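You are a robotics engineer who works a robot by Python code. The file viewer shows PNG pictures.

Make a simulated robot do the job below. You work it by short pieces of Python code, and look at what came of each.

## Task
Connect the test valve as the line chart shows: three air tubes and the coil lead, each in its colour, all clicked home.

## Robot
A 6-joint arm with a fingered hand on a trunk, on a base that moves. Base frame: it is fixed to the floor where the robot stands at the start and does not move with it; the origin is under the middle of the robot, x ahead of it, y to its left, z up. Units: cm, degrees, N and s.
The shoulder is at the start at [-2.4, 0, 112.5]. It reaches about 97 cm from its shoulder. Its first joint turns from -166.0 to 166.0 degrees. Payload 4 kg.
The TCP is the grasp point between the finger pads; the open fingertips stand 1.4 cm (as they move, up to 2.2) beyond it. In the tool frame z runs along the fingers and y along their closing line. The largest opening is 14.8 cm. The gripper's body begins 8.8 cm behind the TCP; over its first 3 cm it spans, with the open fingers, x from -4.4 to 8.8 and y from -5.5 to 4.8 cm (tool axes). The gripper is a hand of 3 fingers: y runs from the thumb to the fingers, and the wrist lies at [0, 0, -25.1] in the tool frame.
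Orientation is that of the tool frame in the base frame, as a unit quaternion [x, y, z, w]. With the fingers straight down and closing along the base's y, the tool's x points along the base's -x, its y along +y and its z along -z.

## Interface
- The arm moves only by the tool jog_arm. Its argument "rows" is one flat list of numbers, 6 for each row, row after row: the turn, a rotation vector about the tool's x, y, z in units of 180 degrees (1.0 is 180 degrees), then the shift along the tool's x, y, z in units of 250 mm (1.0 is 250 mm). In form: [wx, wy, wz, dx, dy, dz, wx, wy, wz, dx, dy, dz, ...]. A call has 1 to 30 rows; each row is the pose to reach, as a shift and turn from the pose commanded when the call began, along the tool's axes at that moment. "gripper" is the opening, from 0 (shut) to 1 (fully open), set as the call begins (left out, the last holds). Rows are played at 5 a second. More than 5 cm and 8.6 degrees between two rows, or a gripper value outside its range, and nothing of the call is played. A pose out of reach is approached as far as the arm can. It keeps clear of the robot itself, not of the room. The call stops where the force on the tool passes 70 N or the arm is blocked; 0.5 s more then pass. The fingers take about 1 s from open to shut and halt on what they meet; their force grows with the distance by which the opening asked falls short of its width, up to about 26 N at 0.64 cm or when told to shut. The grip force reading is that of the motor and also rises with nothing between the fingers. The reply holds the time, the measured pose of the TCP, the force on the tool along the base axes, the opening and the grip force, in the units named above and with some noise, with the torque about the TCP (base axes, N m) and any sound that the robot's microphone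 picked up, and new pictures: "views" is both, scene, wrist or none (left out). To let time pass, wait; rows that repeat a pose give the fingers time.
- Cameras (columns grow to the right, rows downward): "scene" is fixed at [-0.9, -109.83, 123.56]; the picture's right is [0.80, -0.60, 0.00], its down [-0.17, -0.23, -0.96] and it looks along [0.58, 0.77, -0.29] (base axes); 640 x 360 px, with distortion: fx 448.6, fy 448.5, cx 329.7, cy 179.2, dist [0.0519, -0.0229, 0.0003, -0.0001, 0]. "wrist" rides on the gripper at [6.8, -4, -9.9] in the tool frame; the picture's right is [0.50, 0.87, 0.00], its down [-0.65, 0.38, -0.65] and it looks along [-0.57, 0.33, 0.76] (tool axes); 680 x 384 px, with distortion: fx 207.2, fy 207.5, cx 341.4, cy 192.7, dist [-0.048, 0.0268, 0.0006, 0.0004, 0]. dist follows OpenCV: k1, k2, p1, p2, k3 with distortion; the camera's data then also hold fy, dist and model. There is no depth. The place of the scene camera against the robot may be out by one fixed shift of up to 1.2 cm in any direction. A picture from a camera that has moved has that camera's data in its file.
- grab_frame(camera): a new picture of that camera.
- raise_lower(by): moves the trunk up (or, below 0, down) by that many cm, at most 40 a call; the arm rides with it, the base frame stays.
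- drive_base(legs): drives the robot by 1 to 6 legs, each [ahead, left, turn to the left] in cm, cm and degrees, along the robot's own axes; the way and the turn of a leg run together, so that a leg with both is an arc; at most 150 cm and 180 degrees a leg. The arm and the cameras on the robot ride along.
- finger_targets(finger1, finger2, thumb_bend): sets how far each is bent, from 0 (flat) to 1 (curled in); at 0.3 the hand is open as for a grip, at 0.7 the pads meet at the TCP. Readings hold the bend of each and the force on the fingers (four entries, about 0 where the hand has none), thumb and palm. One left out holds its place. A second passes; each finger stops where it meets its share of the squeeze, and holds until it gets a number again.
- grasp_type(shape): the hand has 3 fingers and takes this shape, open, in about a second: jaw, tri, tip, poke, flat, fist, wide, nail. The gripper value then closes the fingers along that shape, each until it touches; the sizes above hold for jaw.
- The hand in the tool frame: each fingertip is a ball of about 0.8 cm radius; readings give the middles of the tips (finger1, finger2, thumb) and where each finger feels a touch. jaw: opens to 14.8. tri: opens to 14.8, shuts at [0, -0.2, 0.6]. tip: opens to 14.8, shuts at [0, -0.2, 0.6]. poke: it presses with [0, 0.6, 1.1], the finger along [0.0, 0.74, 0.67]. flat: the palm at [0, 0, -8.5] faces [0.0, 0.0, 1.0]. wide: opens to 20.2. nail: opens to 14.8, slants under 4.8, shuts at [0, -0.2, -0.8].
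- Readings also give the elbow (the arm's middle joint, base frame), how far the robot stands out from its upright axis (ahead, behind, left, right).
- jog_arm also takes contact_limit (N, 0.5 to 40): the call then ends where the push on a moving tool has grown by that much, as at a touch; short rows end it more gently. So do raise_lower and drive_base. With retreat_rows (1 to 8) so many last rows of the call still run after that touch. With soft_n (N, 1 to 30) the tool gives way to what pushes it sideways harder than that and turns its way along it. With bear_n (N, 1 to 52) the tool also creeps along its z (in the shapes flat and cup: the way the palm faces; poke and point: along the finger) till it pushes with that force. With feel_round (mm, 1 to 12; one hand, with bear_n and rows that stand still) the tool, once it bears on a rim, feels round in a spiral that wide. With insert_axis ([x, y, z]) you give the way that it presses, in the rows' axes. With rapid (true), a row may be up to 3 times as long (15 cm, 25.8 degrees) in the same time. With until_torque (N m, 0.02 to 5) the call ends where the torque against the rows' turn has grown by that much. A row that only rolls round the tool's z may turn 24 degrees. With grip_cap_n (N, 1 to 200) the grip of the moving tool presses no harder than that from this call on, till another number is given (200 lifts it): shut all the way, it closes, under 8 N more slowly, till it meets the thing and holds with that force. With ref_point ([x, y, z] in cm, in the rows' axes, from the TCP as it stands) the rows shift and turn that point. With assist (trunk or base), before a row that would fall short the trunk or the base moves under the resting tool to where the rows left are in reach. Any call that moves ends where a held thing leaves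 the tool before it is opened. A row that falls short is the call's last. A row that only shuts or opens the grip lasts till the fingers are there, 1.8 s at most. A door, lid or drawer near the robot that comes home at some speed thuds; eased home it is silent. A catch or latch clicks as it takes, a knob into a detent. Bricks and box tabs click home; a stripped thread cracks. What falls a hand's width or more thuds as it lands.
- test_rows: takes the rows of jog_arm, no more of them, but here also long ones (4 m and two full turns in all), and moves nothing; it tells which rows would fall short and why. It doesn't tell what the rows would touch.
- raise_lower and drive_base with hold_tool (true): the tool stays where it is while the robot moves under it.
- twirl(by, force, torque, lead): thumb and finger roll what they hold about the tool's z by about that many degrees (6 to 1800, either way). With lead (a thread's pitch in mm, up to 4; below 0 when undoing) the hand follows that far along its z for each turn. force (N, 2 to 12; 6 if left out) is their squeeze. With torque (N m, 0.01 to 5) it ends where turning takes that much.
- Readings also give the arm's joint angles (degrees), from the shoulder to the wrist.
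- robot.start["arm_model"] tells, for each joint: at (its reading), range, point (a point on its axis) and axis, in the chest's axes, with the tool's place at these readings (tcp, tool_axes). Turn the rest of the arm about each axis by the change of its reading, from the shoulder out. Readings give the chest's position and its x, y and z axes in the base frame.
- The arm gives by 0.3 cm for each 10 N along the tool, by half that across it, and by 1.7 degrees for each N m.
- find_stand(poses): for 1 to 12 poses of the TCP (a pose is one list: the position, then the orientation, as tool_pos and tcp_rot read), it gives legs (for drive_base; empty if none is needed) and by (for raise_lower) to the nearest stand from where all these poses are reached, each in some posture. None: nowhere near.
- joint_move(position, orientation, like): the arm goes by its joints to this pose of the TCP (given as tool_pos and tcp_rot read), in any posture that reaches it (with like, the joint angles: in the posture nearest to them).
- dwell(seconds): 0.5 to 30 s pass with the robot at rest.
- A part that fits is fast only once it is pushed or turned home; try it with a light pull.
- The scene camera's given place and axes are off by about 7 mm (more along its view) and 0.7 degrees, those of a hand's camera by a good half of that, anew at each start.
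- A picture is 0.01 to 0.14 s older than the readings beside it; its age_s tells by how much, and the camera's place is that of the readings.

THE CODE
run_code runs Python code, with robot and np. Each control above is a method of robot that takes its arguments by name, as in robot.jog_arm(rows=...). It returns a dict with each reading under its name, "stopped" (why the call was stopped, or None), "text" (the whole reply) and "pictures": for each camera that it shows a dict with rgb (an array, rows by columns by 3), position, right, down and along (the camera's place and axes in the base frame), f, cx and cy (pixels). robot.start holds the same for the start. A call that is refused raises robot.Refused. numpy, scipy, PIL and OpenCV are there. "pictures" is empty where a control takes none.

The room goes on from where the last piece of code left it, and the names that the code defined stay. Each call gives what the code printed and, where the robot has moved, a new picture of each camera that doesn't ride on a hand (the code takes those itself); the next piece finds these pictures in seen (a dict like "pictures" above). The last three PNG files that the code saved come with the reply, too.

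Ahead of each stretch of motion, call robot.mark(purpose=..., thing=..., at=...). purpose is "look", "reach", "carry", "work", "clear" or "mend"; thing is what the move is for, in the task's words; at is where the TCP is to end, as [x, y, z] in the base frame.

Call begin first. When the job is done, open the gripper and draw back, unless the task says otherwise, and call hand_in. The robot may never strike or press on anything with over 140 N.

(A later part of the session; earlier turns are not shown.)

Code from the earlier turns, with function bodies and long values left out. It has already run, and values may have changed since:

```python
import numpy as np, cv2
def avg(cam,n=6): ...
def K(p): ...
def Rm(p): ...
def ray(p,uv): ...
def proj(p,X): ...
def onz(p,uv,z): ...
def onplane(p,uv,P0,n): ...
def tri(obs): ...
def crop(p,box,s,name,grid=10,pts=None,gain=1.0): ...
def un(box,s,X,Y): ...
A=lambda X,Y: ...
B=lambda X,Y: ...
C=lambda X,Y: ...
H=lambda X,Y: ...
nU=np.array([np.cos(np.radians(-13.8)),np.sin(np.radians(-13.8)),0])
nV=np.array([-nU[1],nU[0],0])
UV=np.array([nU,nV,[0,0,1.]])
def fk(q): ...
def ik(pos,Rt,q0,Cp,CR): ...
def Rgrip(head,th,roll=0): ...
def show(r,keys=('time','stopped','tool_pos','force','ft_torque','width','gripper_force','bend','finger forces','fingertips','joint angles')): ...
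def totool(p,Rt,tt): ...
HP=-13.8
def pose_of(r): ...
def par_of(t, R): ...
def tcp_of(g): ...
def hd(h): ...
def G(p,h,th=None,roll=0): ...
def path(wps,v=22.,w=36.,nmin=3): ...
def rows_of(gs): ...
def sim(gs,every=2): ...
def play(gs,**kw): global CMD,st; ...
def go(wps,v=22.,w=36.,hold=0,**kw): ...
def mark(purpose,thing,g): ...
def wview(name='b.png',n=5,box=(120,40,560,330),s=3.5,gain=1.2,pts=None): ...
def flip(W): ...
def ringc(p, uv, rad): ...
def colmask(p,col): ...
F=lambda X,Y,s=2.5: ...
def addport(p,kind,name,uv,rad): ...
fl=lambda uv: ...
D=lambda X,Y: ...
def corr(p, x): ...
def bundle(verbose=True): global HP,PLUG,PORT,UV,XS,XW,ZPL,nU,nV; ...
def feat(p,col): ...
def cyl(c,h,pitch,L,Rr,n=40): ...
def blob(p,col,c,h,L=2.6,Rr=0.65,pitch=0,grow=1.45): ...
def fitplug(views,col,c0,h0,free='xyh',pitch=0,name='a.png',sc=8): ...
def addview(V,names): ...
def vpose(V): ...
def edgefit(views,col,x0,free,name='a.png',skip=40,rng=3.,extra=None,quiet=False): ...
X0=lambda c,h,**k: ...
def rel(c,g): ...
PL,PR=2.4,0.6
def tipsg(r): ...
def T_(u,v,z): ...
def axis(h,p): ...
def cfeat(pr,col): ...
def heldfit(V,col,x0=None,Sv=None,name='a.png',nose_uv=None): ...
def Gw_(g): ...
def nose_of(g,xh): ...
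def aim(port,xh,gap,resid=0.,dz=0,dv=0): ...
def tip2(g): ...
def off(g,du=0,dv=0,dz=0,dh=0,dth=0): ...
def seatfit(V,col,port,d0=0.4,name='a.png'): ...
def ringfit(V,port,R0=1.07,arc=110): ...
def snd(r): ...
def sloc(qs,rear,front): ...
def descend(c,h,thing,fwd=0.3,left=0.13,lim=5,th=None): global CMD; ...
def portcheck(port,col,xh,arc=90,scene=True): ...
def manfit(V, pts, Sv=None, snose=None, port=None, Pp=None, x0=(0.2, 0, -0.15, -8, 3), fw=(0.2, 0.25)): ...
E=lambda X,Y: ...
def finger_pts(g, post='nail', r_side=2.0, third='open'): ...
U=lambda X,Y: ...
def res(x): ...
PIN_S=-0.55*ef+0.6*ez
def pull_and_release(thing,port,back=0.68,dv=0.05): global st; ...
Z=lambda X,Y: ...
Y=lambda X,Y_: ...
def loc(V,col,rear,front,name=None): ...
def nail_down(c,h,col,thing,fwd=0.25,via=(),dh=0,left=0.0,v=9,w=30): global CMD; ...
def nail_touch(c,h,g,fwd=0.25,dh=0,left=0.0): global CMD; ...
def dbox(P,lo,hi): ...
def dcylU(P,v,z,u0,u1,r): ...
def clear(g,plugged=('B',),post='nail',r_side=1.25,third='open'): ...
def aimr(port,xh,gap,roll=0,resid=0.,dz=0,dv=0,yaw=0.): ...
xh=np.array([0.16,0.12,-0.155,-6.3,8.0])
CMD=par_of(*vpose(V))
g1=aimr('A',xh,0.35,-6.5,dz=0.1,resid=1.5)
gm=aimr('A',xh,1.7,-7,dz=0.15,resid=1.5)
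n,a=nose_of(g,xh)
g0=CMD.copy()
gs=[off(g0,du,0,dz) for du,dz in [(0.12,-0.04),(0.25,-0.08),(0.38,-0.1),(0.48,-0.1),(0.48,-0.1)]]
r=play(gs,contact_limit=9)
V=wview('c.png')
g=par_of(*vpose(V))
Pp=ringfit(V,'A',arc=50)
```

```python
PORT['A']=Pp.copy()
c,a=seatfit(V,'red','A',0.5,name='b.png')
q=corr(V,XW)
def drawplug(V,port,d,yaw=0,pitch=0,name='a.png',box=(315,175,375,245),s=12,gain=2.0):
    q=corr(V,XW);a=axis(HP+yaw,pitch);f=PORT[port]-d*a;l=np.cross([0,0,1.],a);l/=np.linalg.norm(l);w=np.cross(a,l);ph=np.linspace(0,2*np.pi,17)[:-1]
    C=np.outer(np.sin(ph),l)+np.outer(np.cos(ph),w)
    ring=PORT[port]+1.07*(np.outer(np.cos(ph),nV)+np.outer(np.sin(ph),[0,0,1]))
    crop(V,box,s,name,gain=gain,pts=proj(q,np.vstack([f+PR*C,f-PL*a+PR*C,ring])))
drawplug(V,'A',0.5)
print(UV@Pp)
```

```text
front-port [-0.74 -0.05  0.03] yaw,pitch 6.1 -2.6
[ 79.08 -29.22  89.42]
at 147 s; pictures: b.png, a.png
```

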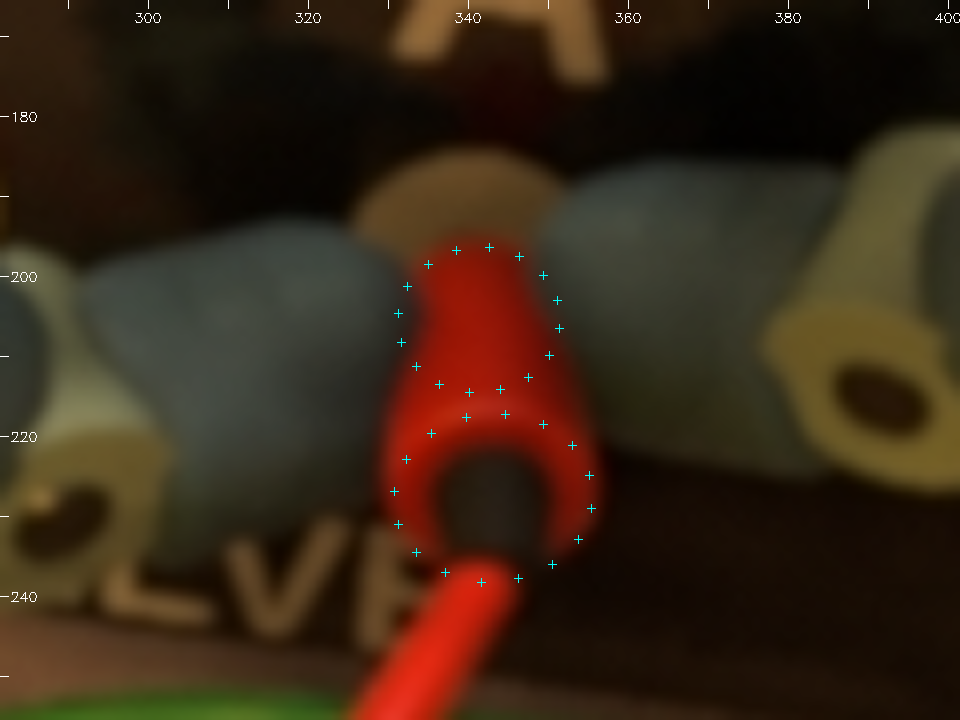

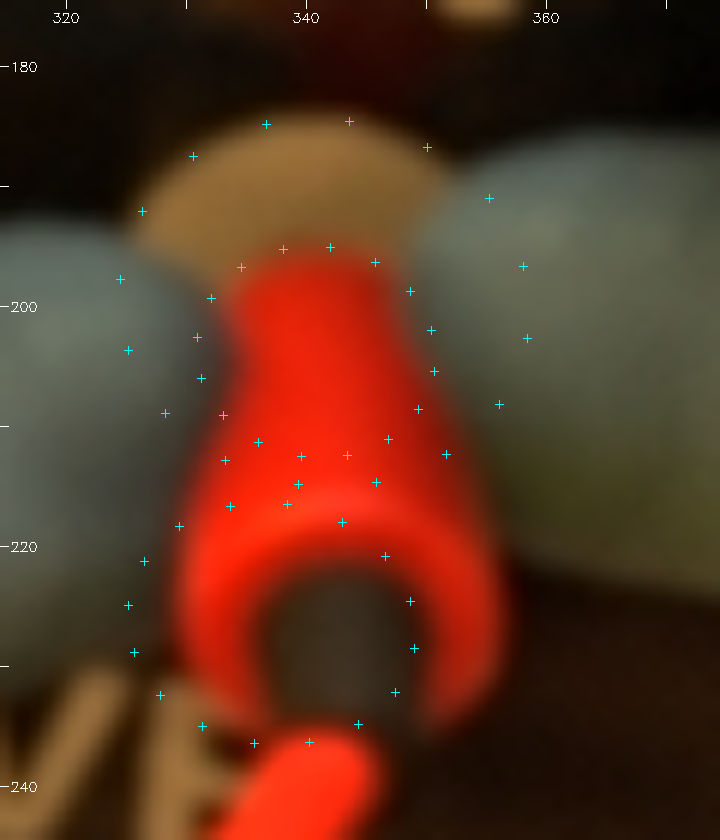

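```python
g0=CMD.copy()
gs=[off(g0,du,dv,0,dh) for du,dv,dh in [(0,0.1,-1),(0,0.2,-2.2),(0.02,0.3,-3.4),(0.04,0.36,-4),(0.04,0.36,-4)]]
r=play(gs,contact_limit=9);print(snd(r),'F uvz',UV@np.array(r['force']));print(tipsg(r),r.get('touch'))
V=wview('c.png');g=par_of(*vpose(V));Pp=ringfit(V,'A',arc=50);print(g,UV@g[:3]);PORT['A']=Pp
c,a=seatfit(V,'red','A',0.5,name='b.png')
```

```text
cmd [ 68.7  -47.95  89.53 -13.22  24.81  -6.5 ] meas [ 68.43 -47.86  89.66 -13.19  24.29  -6.6 ]
time: 148.2 | stopped: None | force: [-11.4, 0.5, 2.7] | ft_torque: [0.01, -0.01, -0.03] | finger forces: [12.3, 0.1, 0.1, 0.0, 15.5, 0.0] | fingertips: [[1.54, 0.43, -0.87], [-9.73, 5.61, -1.25], [-0.04, -1.29, -0.94]] | joint angles: [-5.1, 39.4, 0.0, 62.2, -12.7, 44.1, -49.8]
{'touch': [[1.34, -0.19, -0.45], None, [0.17, -0.84, -0.5]], "joints allow a turn about the tool's z of": [220.0, -120.0]}
[] F uvz [-11.16  -2.37   2.7 ]
[[-0.39  1.14 -0.16]
 [ 0.   -1.14  0.17]] [[1.34, -0.19, -0.45], None, [0.17, -0.84, -0.5]]
A ring at [-29.26  89.36] was [-29.22  89.42] rms 0.011 20
[ 68.39 -47.89  89.68 -13.11  24.13  -6.68] [ 78.21 -29.23  89.68]
front-port [-0.62 -0.02  0.03] yaw,pitch 2.3 -3.0
at 148 s; pictures: scene, c.png, b.png
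```

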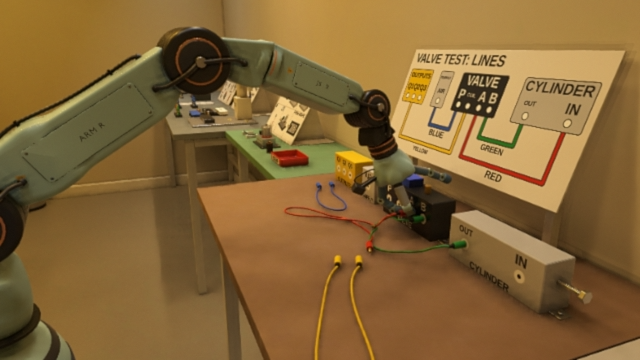

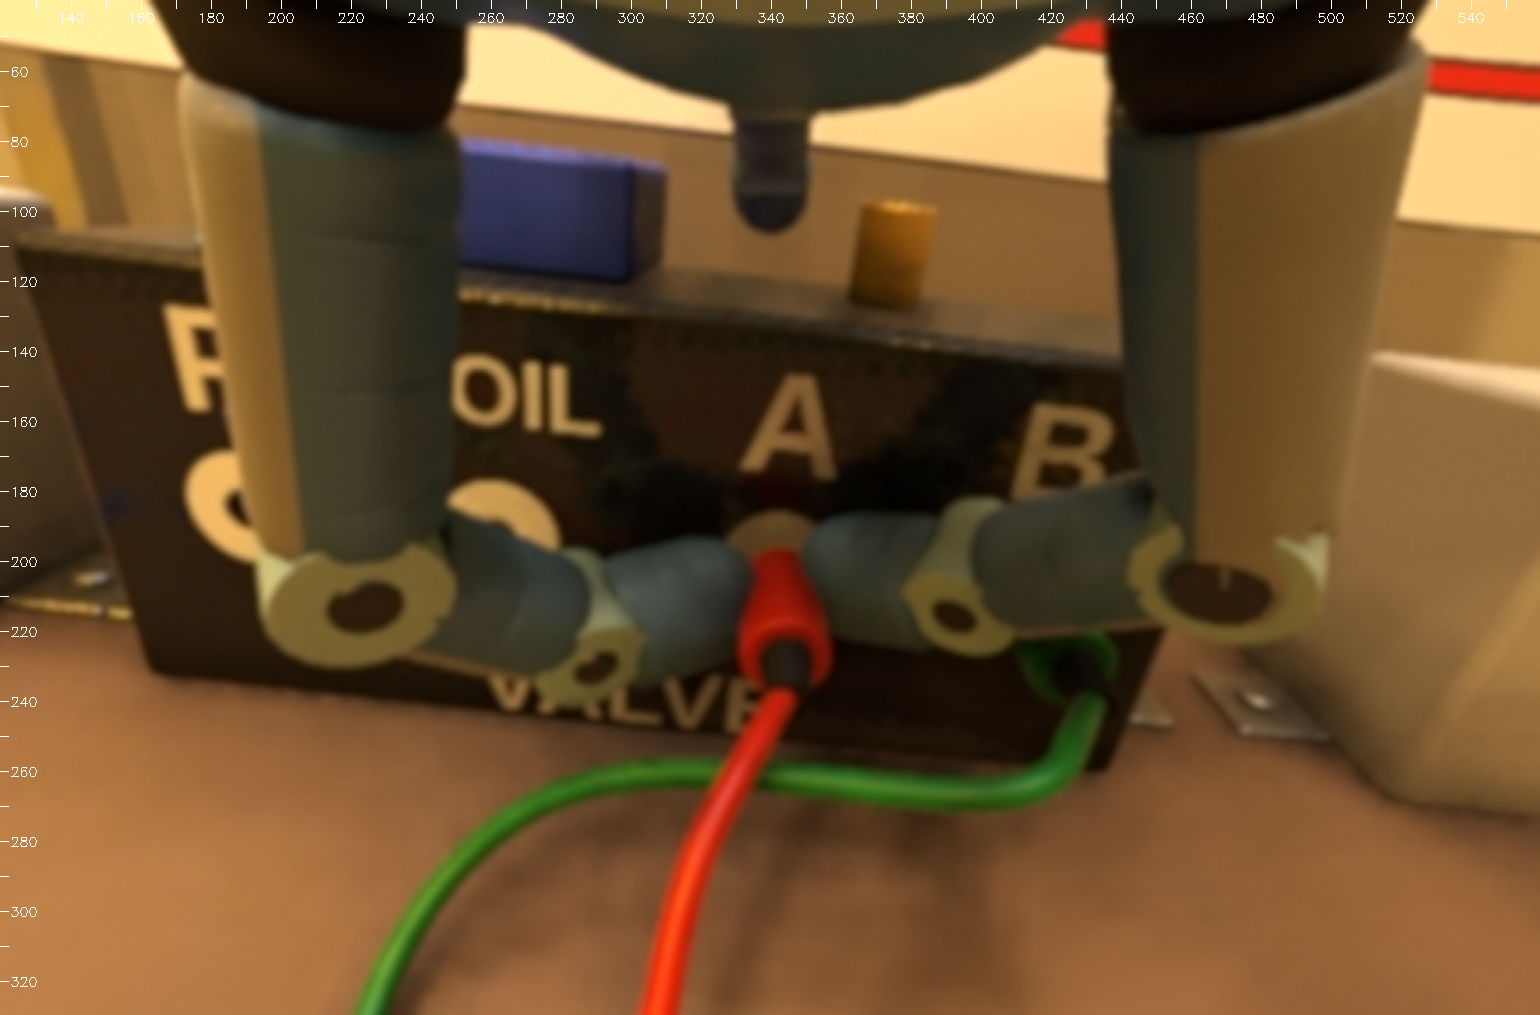

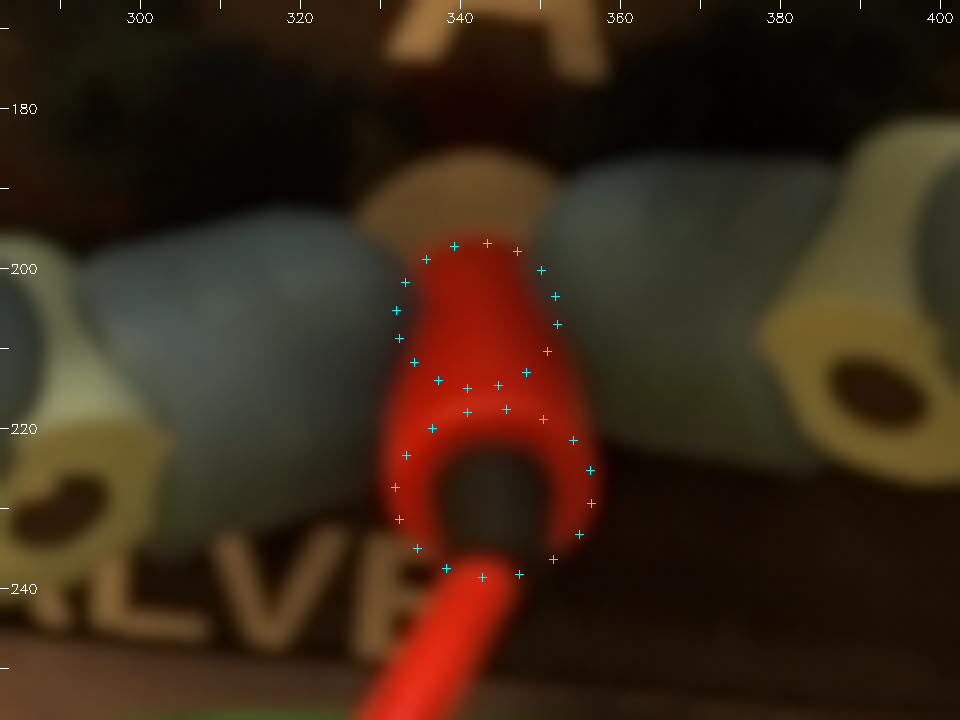

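```python
g0=CMD.copy()
gs=[off(g0,du,dv,dz) for du,dv,dz in [(-0.3,-0.05,0.05),(-0.6,-0.12,0.1),(-0.75,-0.15,0.12)]]
r=play(gs);print(snd(r),'F uvz',UV@np.array(r['force']));print(tipsg(r))
r=robot.finger_targets(finger1=0.58,thumb_bend=0.58);st=r;show(r,('time','bend','finger forces','fingertips','force'))
V=wview('c.png');PIN=PIN_S;CMD=par_of(*tcp_of_old) if False else CMD
old=vpose(V);g=par_of(*old);print(g,UV@g[:3])
Pp=ringfit(V,'A',arc=90);PORT['A']=Pp
c,a=seatfit(V,'red','A',0.7,name='b.png')
```

```text
cmd [ 67.94 -47.9   89.65 -13.22  24.81  -6.5 ] meas [ 68.11 -47.83  89.57 -13.09  24.53  -6.55]
time: 149.1 | stopped: None | force: [3.0, -1.8, 0.2] | ft_torque: [0.0, -0.01, 0.0] | finger forces: [13.2, 0.1, 0.0, 0.1, 12.0, 0.0] | fingertips: [[1.36, 0.69, -0.97], [-9.73, 5.61, -1.25], [0.01, -1.21, -0.98]] | joint angles: [-5.0, 38.4, 0.0, 64.1, -12.8, 42.9, -49.8]
{'touch': [[1.16, -0.02, -0.53], None, [0.37, -0.76, -0.55]], "joints allow a turn about the tool's z of": [220.0, -120.0]}
[] F uvz [ 3.36 -0.99  0.2 ]
[[-0.2   1.28  0.07]
 [-0.02 -1.04  0.2 ]]
time: 150.5 | bend: [0.58, 0.03, 0.4] | finger forces: [0.1, 0.0, 0.0, 0.1, 20.9, 0.1] | fingertips: [[2.93, 1.62, -0.14], [-9.73, 5.61, -1.25], [-0.01, -4.91, 0.29]] | force: [5.6, 20.7, 4.4]
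{'mean force': [3.43, 8.0, 2.03], 'touch': [None, None, [-0.42, -5.76, -0.07]]}
[ 68.76 -47.17  88.6  -13.54  24.37  -6.59] [ 78.39 -28.43  88.6 ]
A ring at [-29.28  89.2 ] was [-29.26  89.36] rms 0.007 23
front-port [-0.69 -0.02  0.03] yaw,pitch 2.6 -1.5
at 151 s; pictures: scene, c.png, b.png
```

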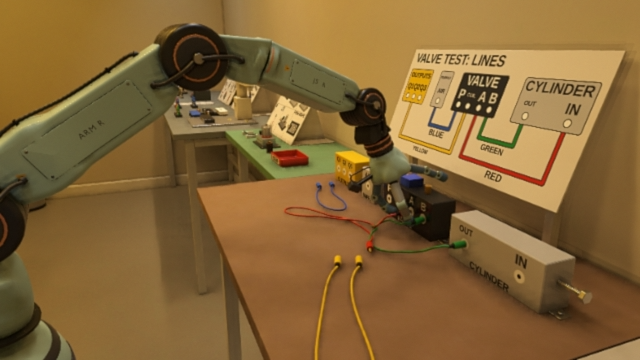

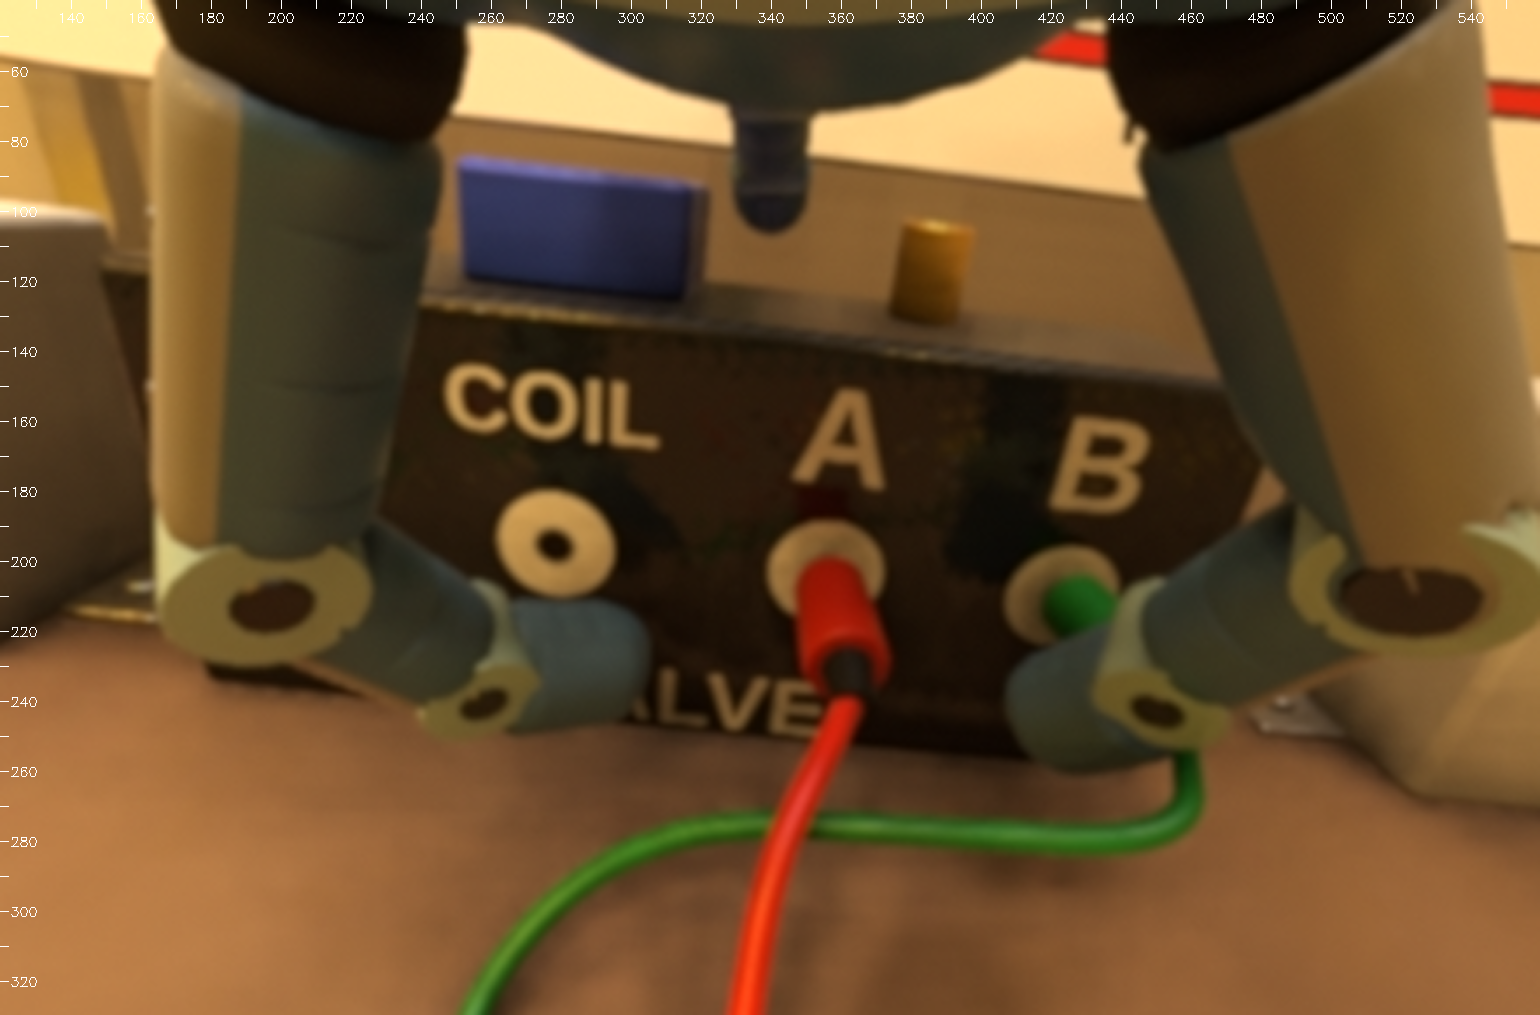

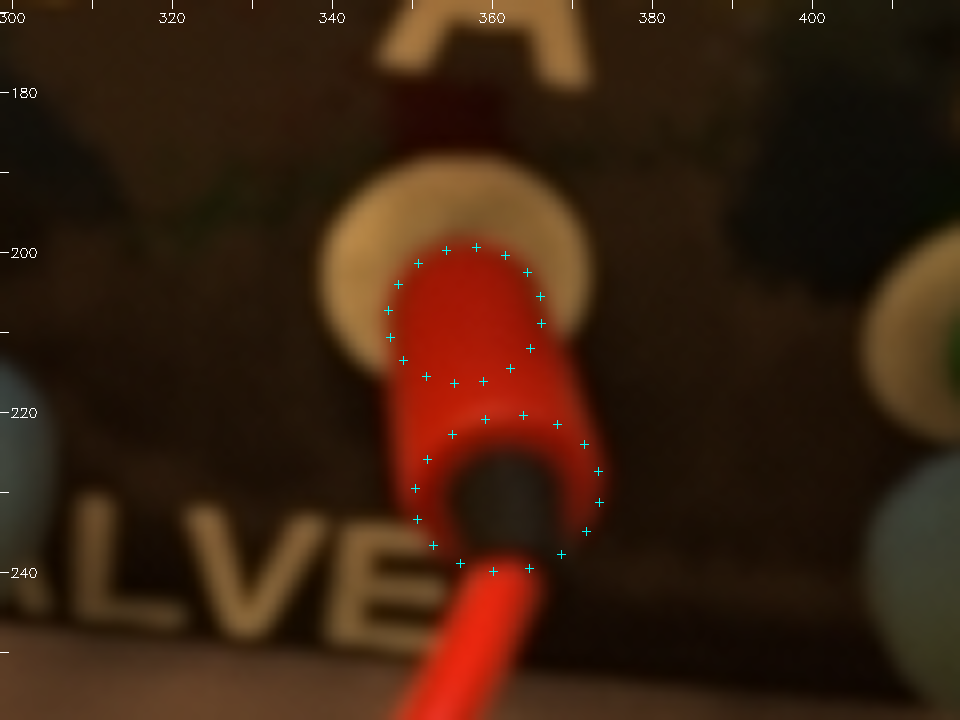

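```python
robot.mark(purpose='mend',thing='thumb off the green plug',at=[round(float(x),1) for x in st['tool_pos']])
r=robot.finger_targets(thumb_bend=0.57);st=r;show(r,('time','bend','finger forces','fingertips','force'));print(snd(r))
V=wview('c.png');g=par_of(*vpose(V));print(g,UV@g[:3],par_of(*pose_of(r)))
Pp=ringfit(V,'A',arc=90);PORT['A']=Pp
c,a=seatfit(V,'red','A',0.7,name=None)
PORT['B']=ringfit(V,'B',arc=60);seatfit(V,'green','B',0.0,name='b.png')
```

```text
time: 152.2 | bend: [0.58, 0.03, 0.57] | finger forces: [0.0, 0.1, 0.0, 0.0, 4.6, 0.0] | fingertips: [[2.99, 1.63, -0.02], [-9.73, 5.61, -1.25], [0.0, -3.52, 0.62]] | force: [-0.7, 3.8, 1.9]
{'mean force': [-1.78, 11.5, 2.99], 'touch': [None, None, [-0.31, -4.73, -0.27]]}
[]
[ 68.69 -47.95  88.61 -13.42  24.2   -6.67] [ 78.51 -29.21  88.61] [ 68.62 -47.92  88.57 -13.47  24.29  -6.66]
A ring at [-29.21  89.41] was [-29.28  89.2 ] rms 0.006 23
front-port [-0.67 -0.02  0.03] yaw,pitch 2.5 -2.6
B ring at [-33.66  89.43] was [-33.62  89.31] rms 0.039 23
front-port [ 0.43 -0.2  -0.1 ] yaw,pitch 24.2 11.0
at 152 s; pictures: scene, c.png, b.png
```

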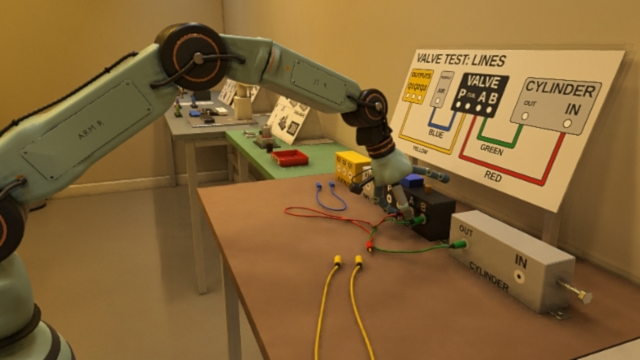

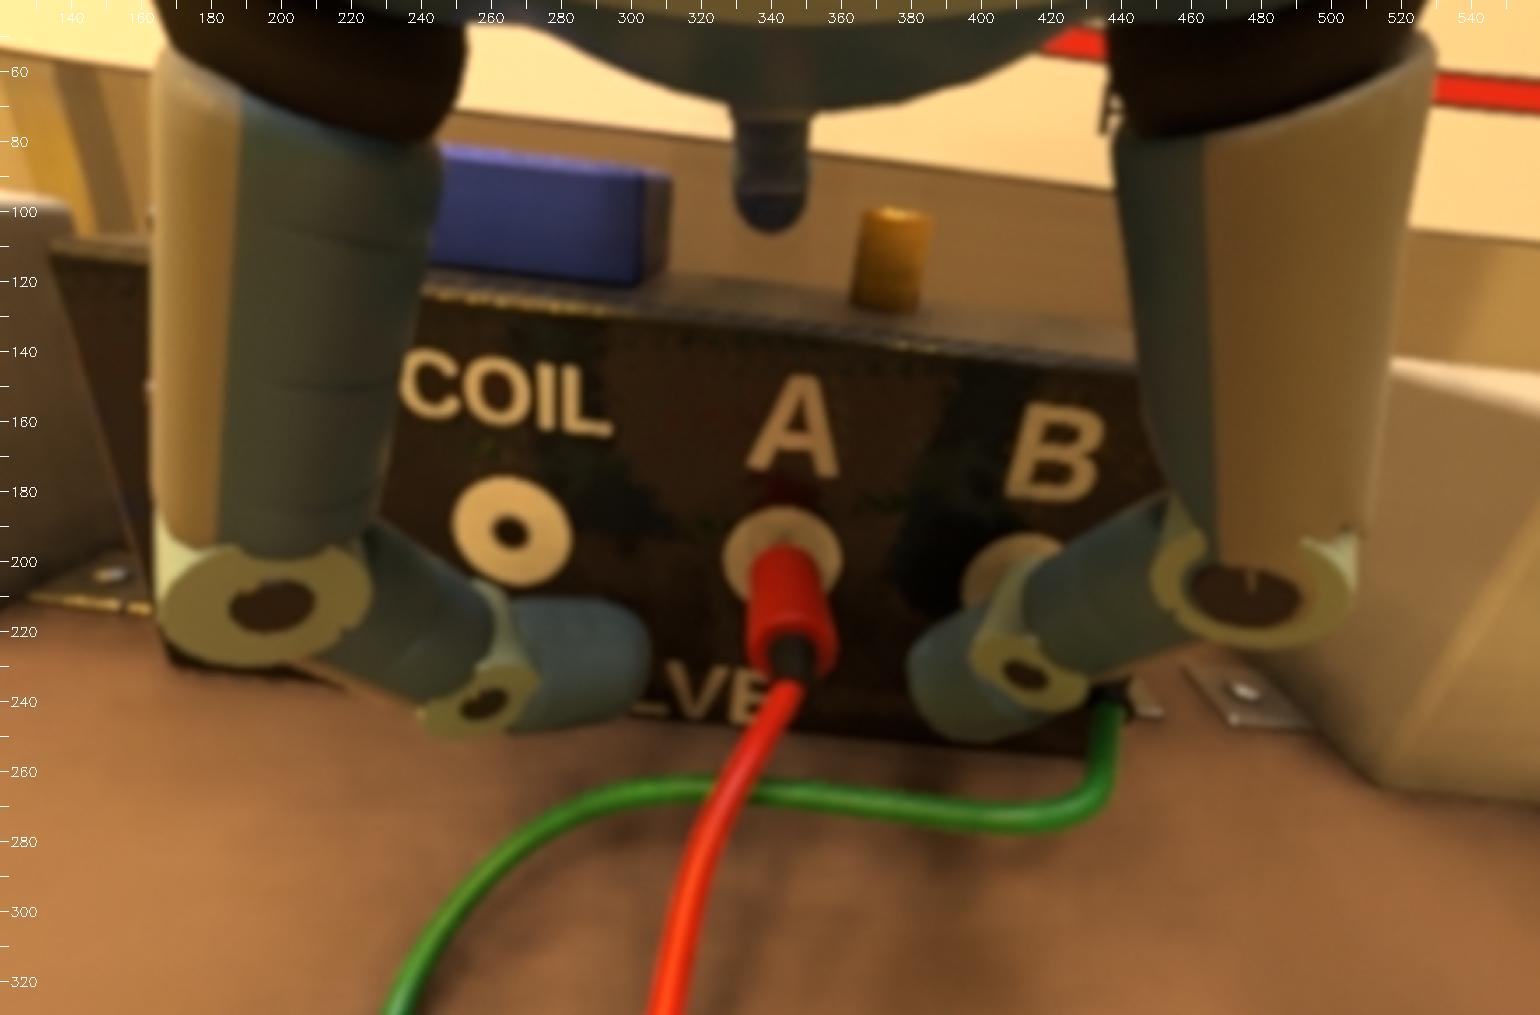

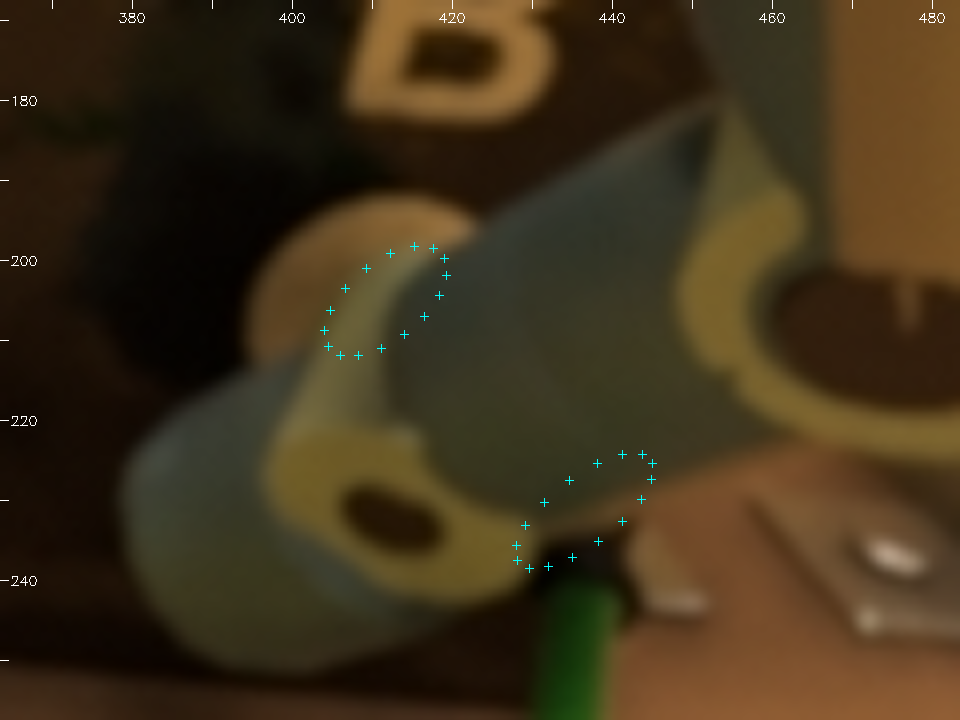

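```python
PORT['B']=T_(79.08,-33.65,89.31)
CMD=par_of(*vpose(V))
tail=c-a*(PL/2+0.72);print(UV@tail)
gt=np.r_[tail+[0,0,-0.05],HP+2,27,-2]
w1=off(CMD,-0.5,0.45,0.55);w2=off(gt,0.6,0.45,0.15)
gs=path([w1,w2,gt],v=5,w=15)
for g_ in gs: print((UV@g_[:3]).round(2),clear(g_,post='std',r_side=3.3))
mark('reach','red tube plug, its shoulder',gt)
r=play(gs);print(r['touch'])
r=robot.finger_targets(finger1=0.645,thumb_bend=0.645);st=r;show(r,('time','bend','finger forces','fingertips','force'));print(tipsg(r))
V=wview('c.png');g=par_of(*vpose(V));Pp=ringfit(V,'A',arc=90);PORT['A']=Pp
c,a=seatfit(V,'red','A',0.7,name='b.png');print('tail rel',rel(c-a*PL/2,g))
```

```text
[ 75.3  -29.37  89.58]
[ 78.49 -29.17  88.65] {'f1-valve': 0.85, 'th-valve': 0.74, 'th-B': -0.8, 'th-Bt': -0.28}
[ 78.32 -28.97  88.87] {'th-B': -0.5, 'th-Bt': -0.17}
[ 77.81 -28.73  89.26] {'th-B': -0.06, 'th-Bt': 0.16}
[ 77.03 -28.73  89.52] {'th-B': 0.28, 'th-Bt': 0.17}
[ 76.22 -28.85  89.67] {'th-B': 0.62, 'th-Bt': 0.05}
[ 75.58 -29.1   89.64] {'th-B': 0.88, 'th-Bt': -0.12}
[ 75.34 -29.33  89.55] {'th-Bt': -0.26}
[ 75.3  -29.37  89.53] {'th-Bt': -0.29}
cmd [ 65.54 -47.3   89.53 -12.51  27.    -2.  ] meas [ 65.62 -47.56  89.27 -12.    27.46  -2.04]
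time: 154.2 | stopped: None | force: [1.2, 0.8, 0.8] | ft_torque: [0.0, -0.01, 0.06] | finger forces: [0.1, 0.0, 0.1, 0.1, 0.1, 0.0] | fingertips: [[2.81, 1.68, 0.59], [-9.73, 5.61, -1.25], [-0.06, -3.3, 0.87]] | joint angles: [-3.1, 30.5, 0.0, 78.1, -5.5, 32.9, -55.3]
{"joints allow a turn about the tool's z of": [220.0, -110.0]}
Traceback (most recent call last):
  File "code94", line 9, in <module>
    r=play(gs);print(r['touch'])
                     ~^^^^^^^^^
KeyError: 'touch'
at 154 s; pictures: scene
```

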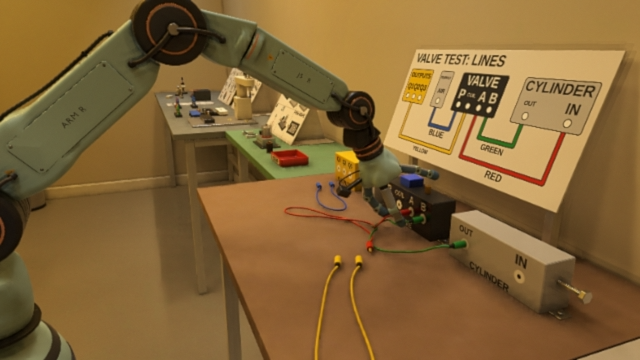

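```python
r=robot.finger_targets(finger1=0.645,thumb_bend=0.645);st=r;show(r,('time','bend','finger forces','fingertips','force'));print(tipsg(r))
V=wview('c.png');g=par_of(*vpose(V));Pp=ringfit(V,'A',arc=90);PORT['A']=Pp
c,a=seatfit(V,'red','A',0.7,name='b.png');print(g,'tail rel',rel(c-a*PL/2,g))
```

```text
time: 155.0 | bend: [0.64, 0.03, 0.64] | finger forces: [0.0, 0.0, 0.0, 0.0, 0.0, 0.0] | fingertips: [[1.7, 0.97, 0.54], [-9.73, 5.61, -1.25], [-0.03, -1.91, 0.61]] | force: [0.3, 0.9, -0.5]
{'mean force': [0.58, 0.38, 0.47]}
[[-0.4   1.69 -0.18]
 [-0.32 -1.67 -0.21]]
A ring at [-29.2   89.36] was [-29.21  89.41] rms 0.009 23
front-port [-0.59 -0.03 -0.01] yaw,pitch 2.5 1.5
[ 65.53 -47.51  89.36 -12.04  27.3   -1.93] tail rel [ 0.76  0.21 -0.07]
at 155 s; pictures: scene, c.png, b.png
```

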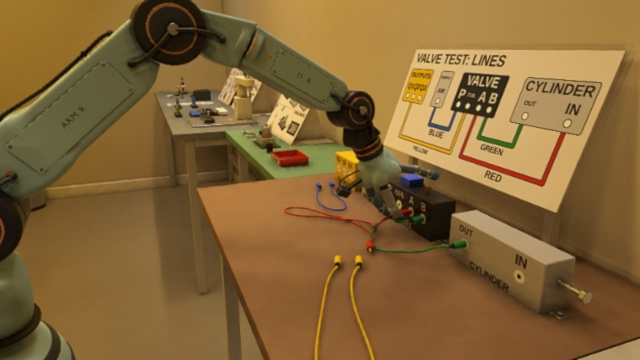

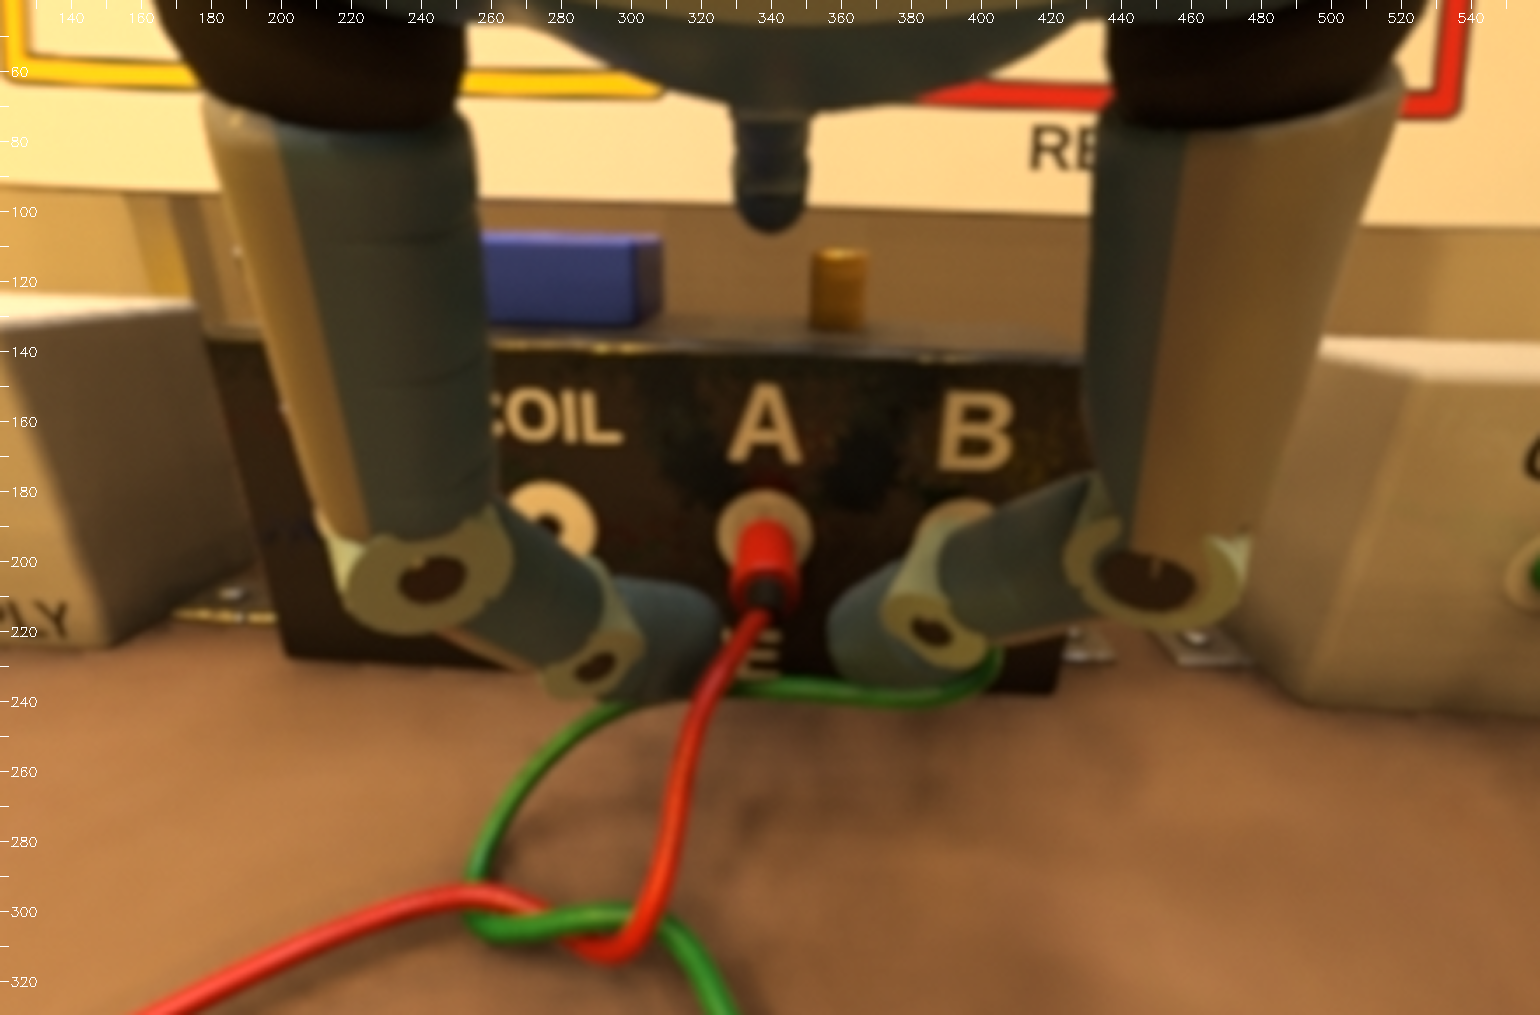

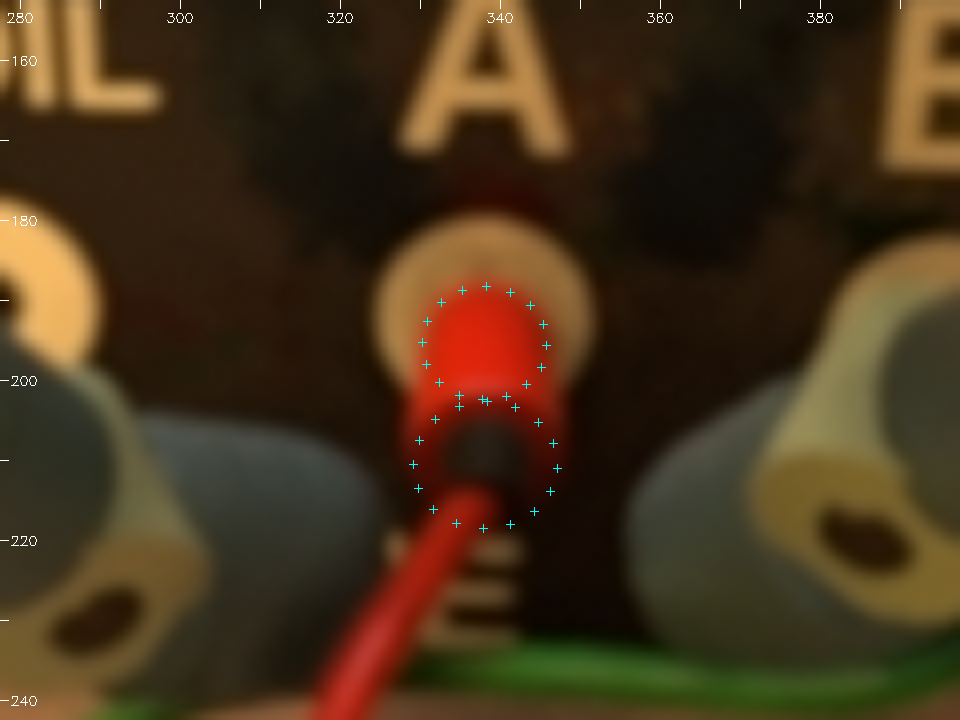

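```python
g0=CMD.copy()
r=play([off(g0,0.05,0.12,0.08),off(g0,0.1,0.2,0.14)])
r=robot.finger_targets(finger1=0.715,thumb_bend=0.69);st=r;show(r,('time','bend','finger forces','fingertips','force'));print(tipsg(r))
V=wview('c.png');g=par_of(*vpose(V));Pp=ringfit(V,'A',arc=90);PORT['A']=Pp;print(g,UV@(g[:3]-Pp))
crop(V,(300,165,380,245),10,'a.png',gain=2.0,pts=proj(corr(V,XW),[Pp,Pp-3*nU,Pp-3.8*nU]))
```

```text
cmd [ 65.68 -47.13  89.67 -12.51  27.    -2.  ] meas [ 65.68 -47.06  89.44 -12.1   27.45  -2.02]
time: 155.8 | stopped: None | force: [0.1, -0.4, 0.2] | ft_torque: [0.0, -0.03, -0.02] | finger forces: [0.0, 0.0, 0.0, 0.0, 0.0, 0.0] | fingertips: [[1.7, 0.97, 0.54], [-9.73, 5.61, -1.25], [-0.03, -1.91, 0.61]] | joint angles: [-3.4, 30.5, 0.0, 77.9, -5.8, 33.2, -54.7]
{"joints allow a turn about the tool's z of": [220.0, -110.0]}
time: 157.1 | bend: [0.7, 0.03, 0.68] | finger forces: [6.8, 0.1, 0.0, 0.0, 7.5, 0.0] | fingertips: [[0.71, 0.48, 0.66], [-9.73, 5.61, -1.25], [0.02, -0.95, 0.65]] | force: [-2.8, 1.3, -0.6]
{'mean force': [-1.06, 0.27, 0.08], 'touch': [[0.48, -0.06, 0.68], None, [0.22, -0.6, 0.74]]}
[[ 0.18  0.77  0.04]
 [ 0.08 -0.81 -0.01]]
A ring at [-29.12  89.33] was [-29.2   89.36] rms 0.006 23
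[ 65.66 -47.12  89.46 -12.08  27.19  -2.01] [-3.7  -0.05  0.13]
at 157 s; pictures: scene, c.png, a.png
```

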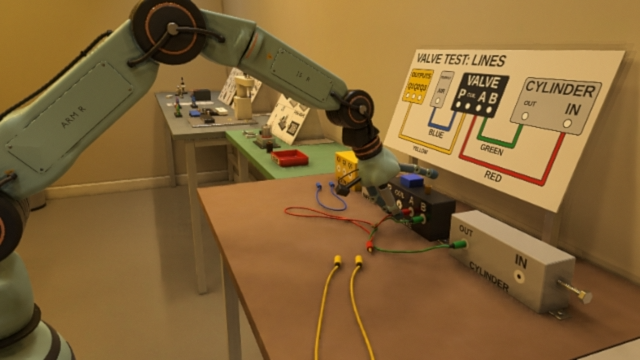

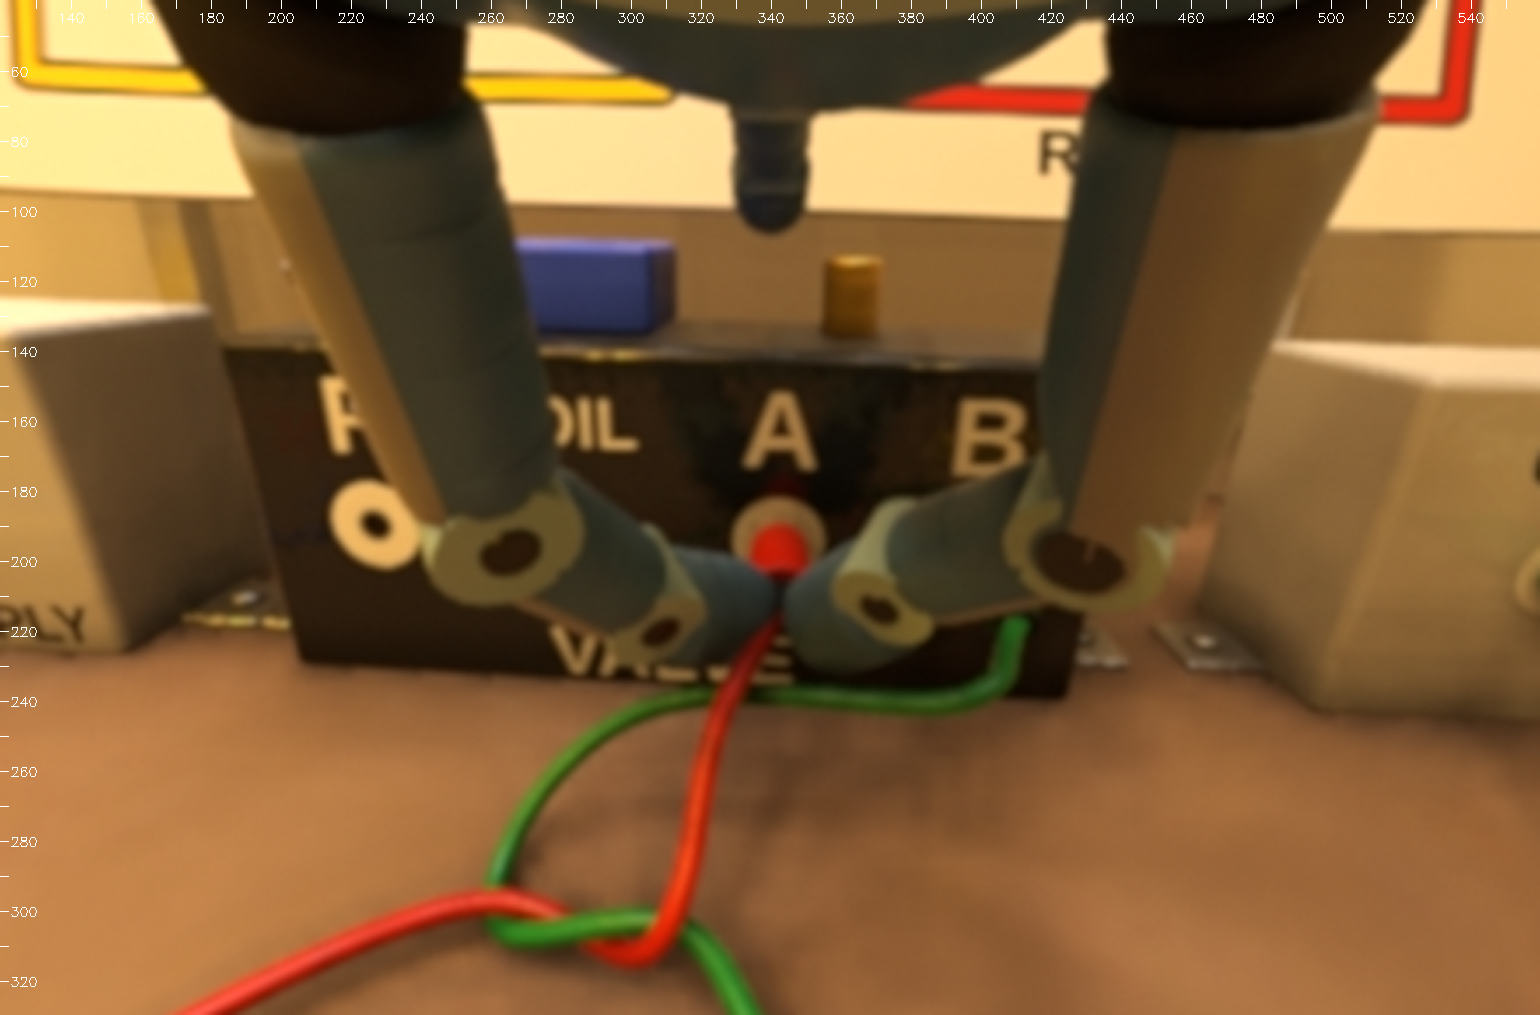

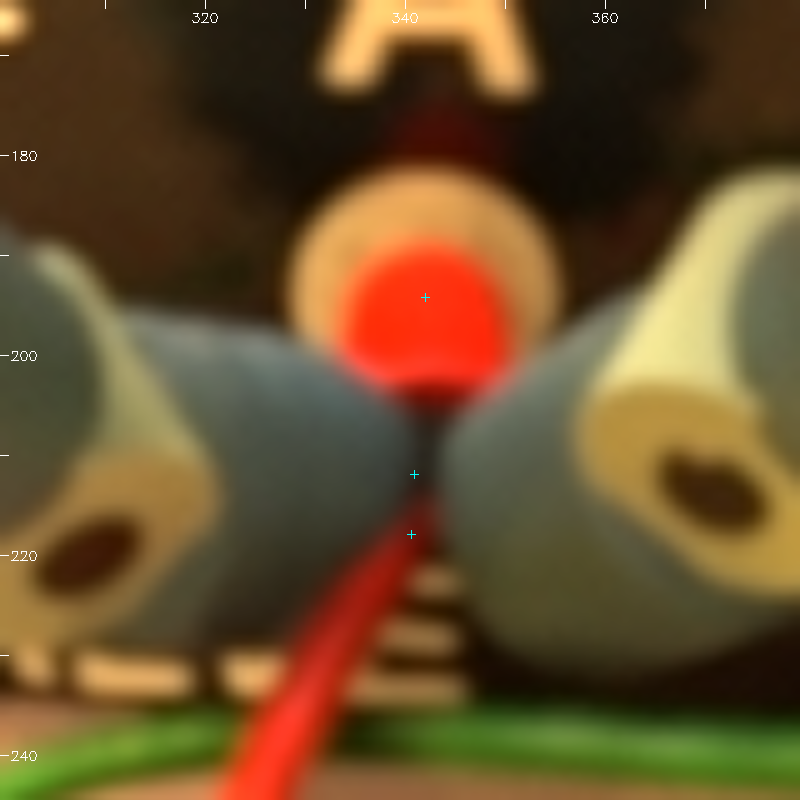

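```python
g0=CMD.copy()
gs=[off(g0,du,dv,dz) for du,dv,dz in [(0.1,0.03,-0.08),(0.3,0.06,-0.14),(0.55,0.06,-0.14),(0.8,0.06,-0.14),(1.0,0.06,-0.14),(1.15,0.06,-0.14),(1.15,0.06,-0.14)]]
mark('work','red tube plug into valve port A',gs[-1])
r=play(gs,contact_limit=17);print(snd(r),'F uvz',UV@np.array(r['force']));print(tipsg(r))
V=wview('c.png');g=par_of(*vpose(V));Pp=ringfit(V,'A',arc=90);PORT['A']=Pp;print(g,UV@(g[:3]-Pp))
crop(V,(300,165,380,245),10,'a.png',gain=2.0,pts=proj(corr(V,XW),[Pp,Pp+[0,0,0.6],Pp-2.4*nU+[0,0,0.6]]))
```

```text
cmd [ 66.81 -47.36  89.53 -12.51  27.    -2.  ] meas [ 66.43 -47.52  89.4  -12.14  26.86  -1.92]
time: 159.0 | stopped: None | force: [-12.9, 2.6, -0.2] | ft_torque: [0.03, 0.13, 0.01] | finger forces: [11.9, 0.0, 0.0, 0.1, 8.0, 0.0] | fingertips: [[0.65, 0.73, 0.61], [-9.73, 5.61, -1.25], [-0.06, -0.89, 0.65]] | joint angles: [-3.3, 32.1, 0.0, 74.9, -5.5, 35.2, -55.2]
{'touch': [[0.25, 0.4, 0.73], None, [0.07, -0.4, 0.86]], "joints allow a turn about the tool's z of": [220.0, -110.0], 'heard': 'snap'}
['heard: snap'] F uvz [-13.14  -0.72  -0.2 ]
[[ 0.3   0.96  0.18]
 [ 0.16 -0.8   0.04]]
A ring at [-29.26  89.43] was [-29.12  89.33] rms 0.021 23
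[ 66.39 -47.5   89.54 -12.22  26.76  -2.06] [-2.91 -0.08  0.11]
at 159 s; pictures: scene, c.png, a.png
```

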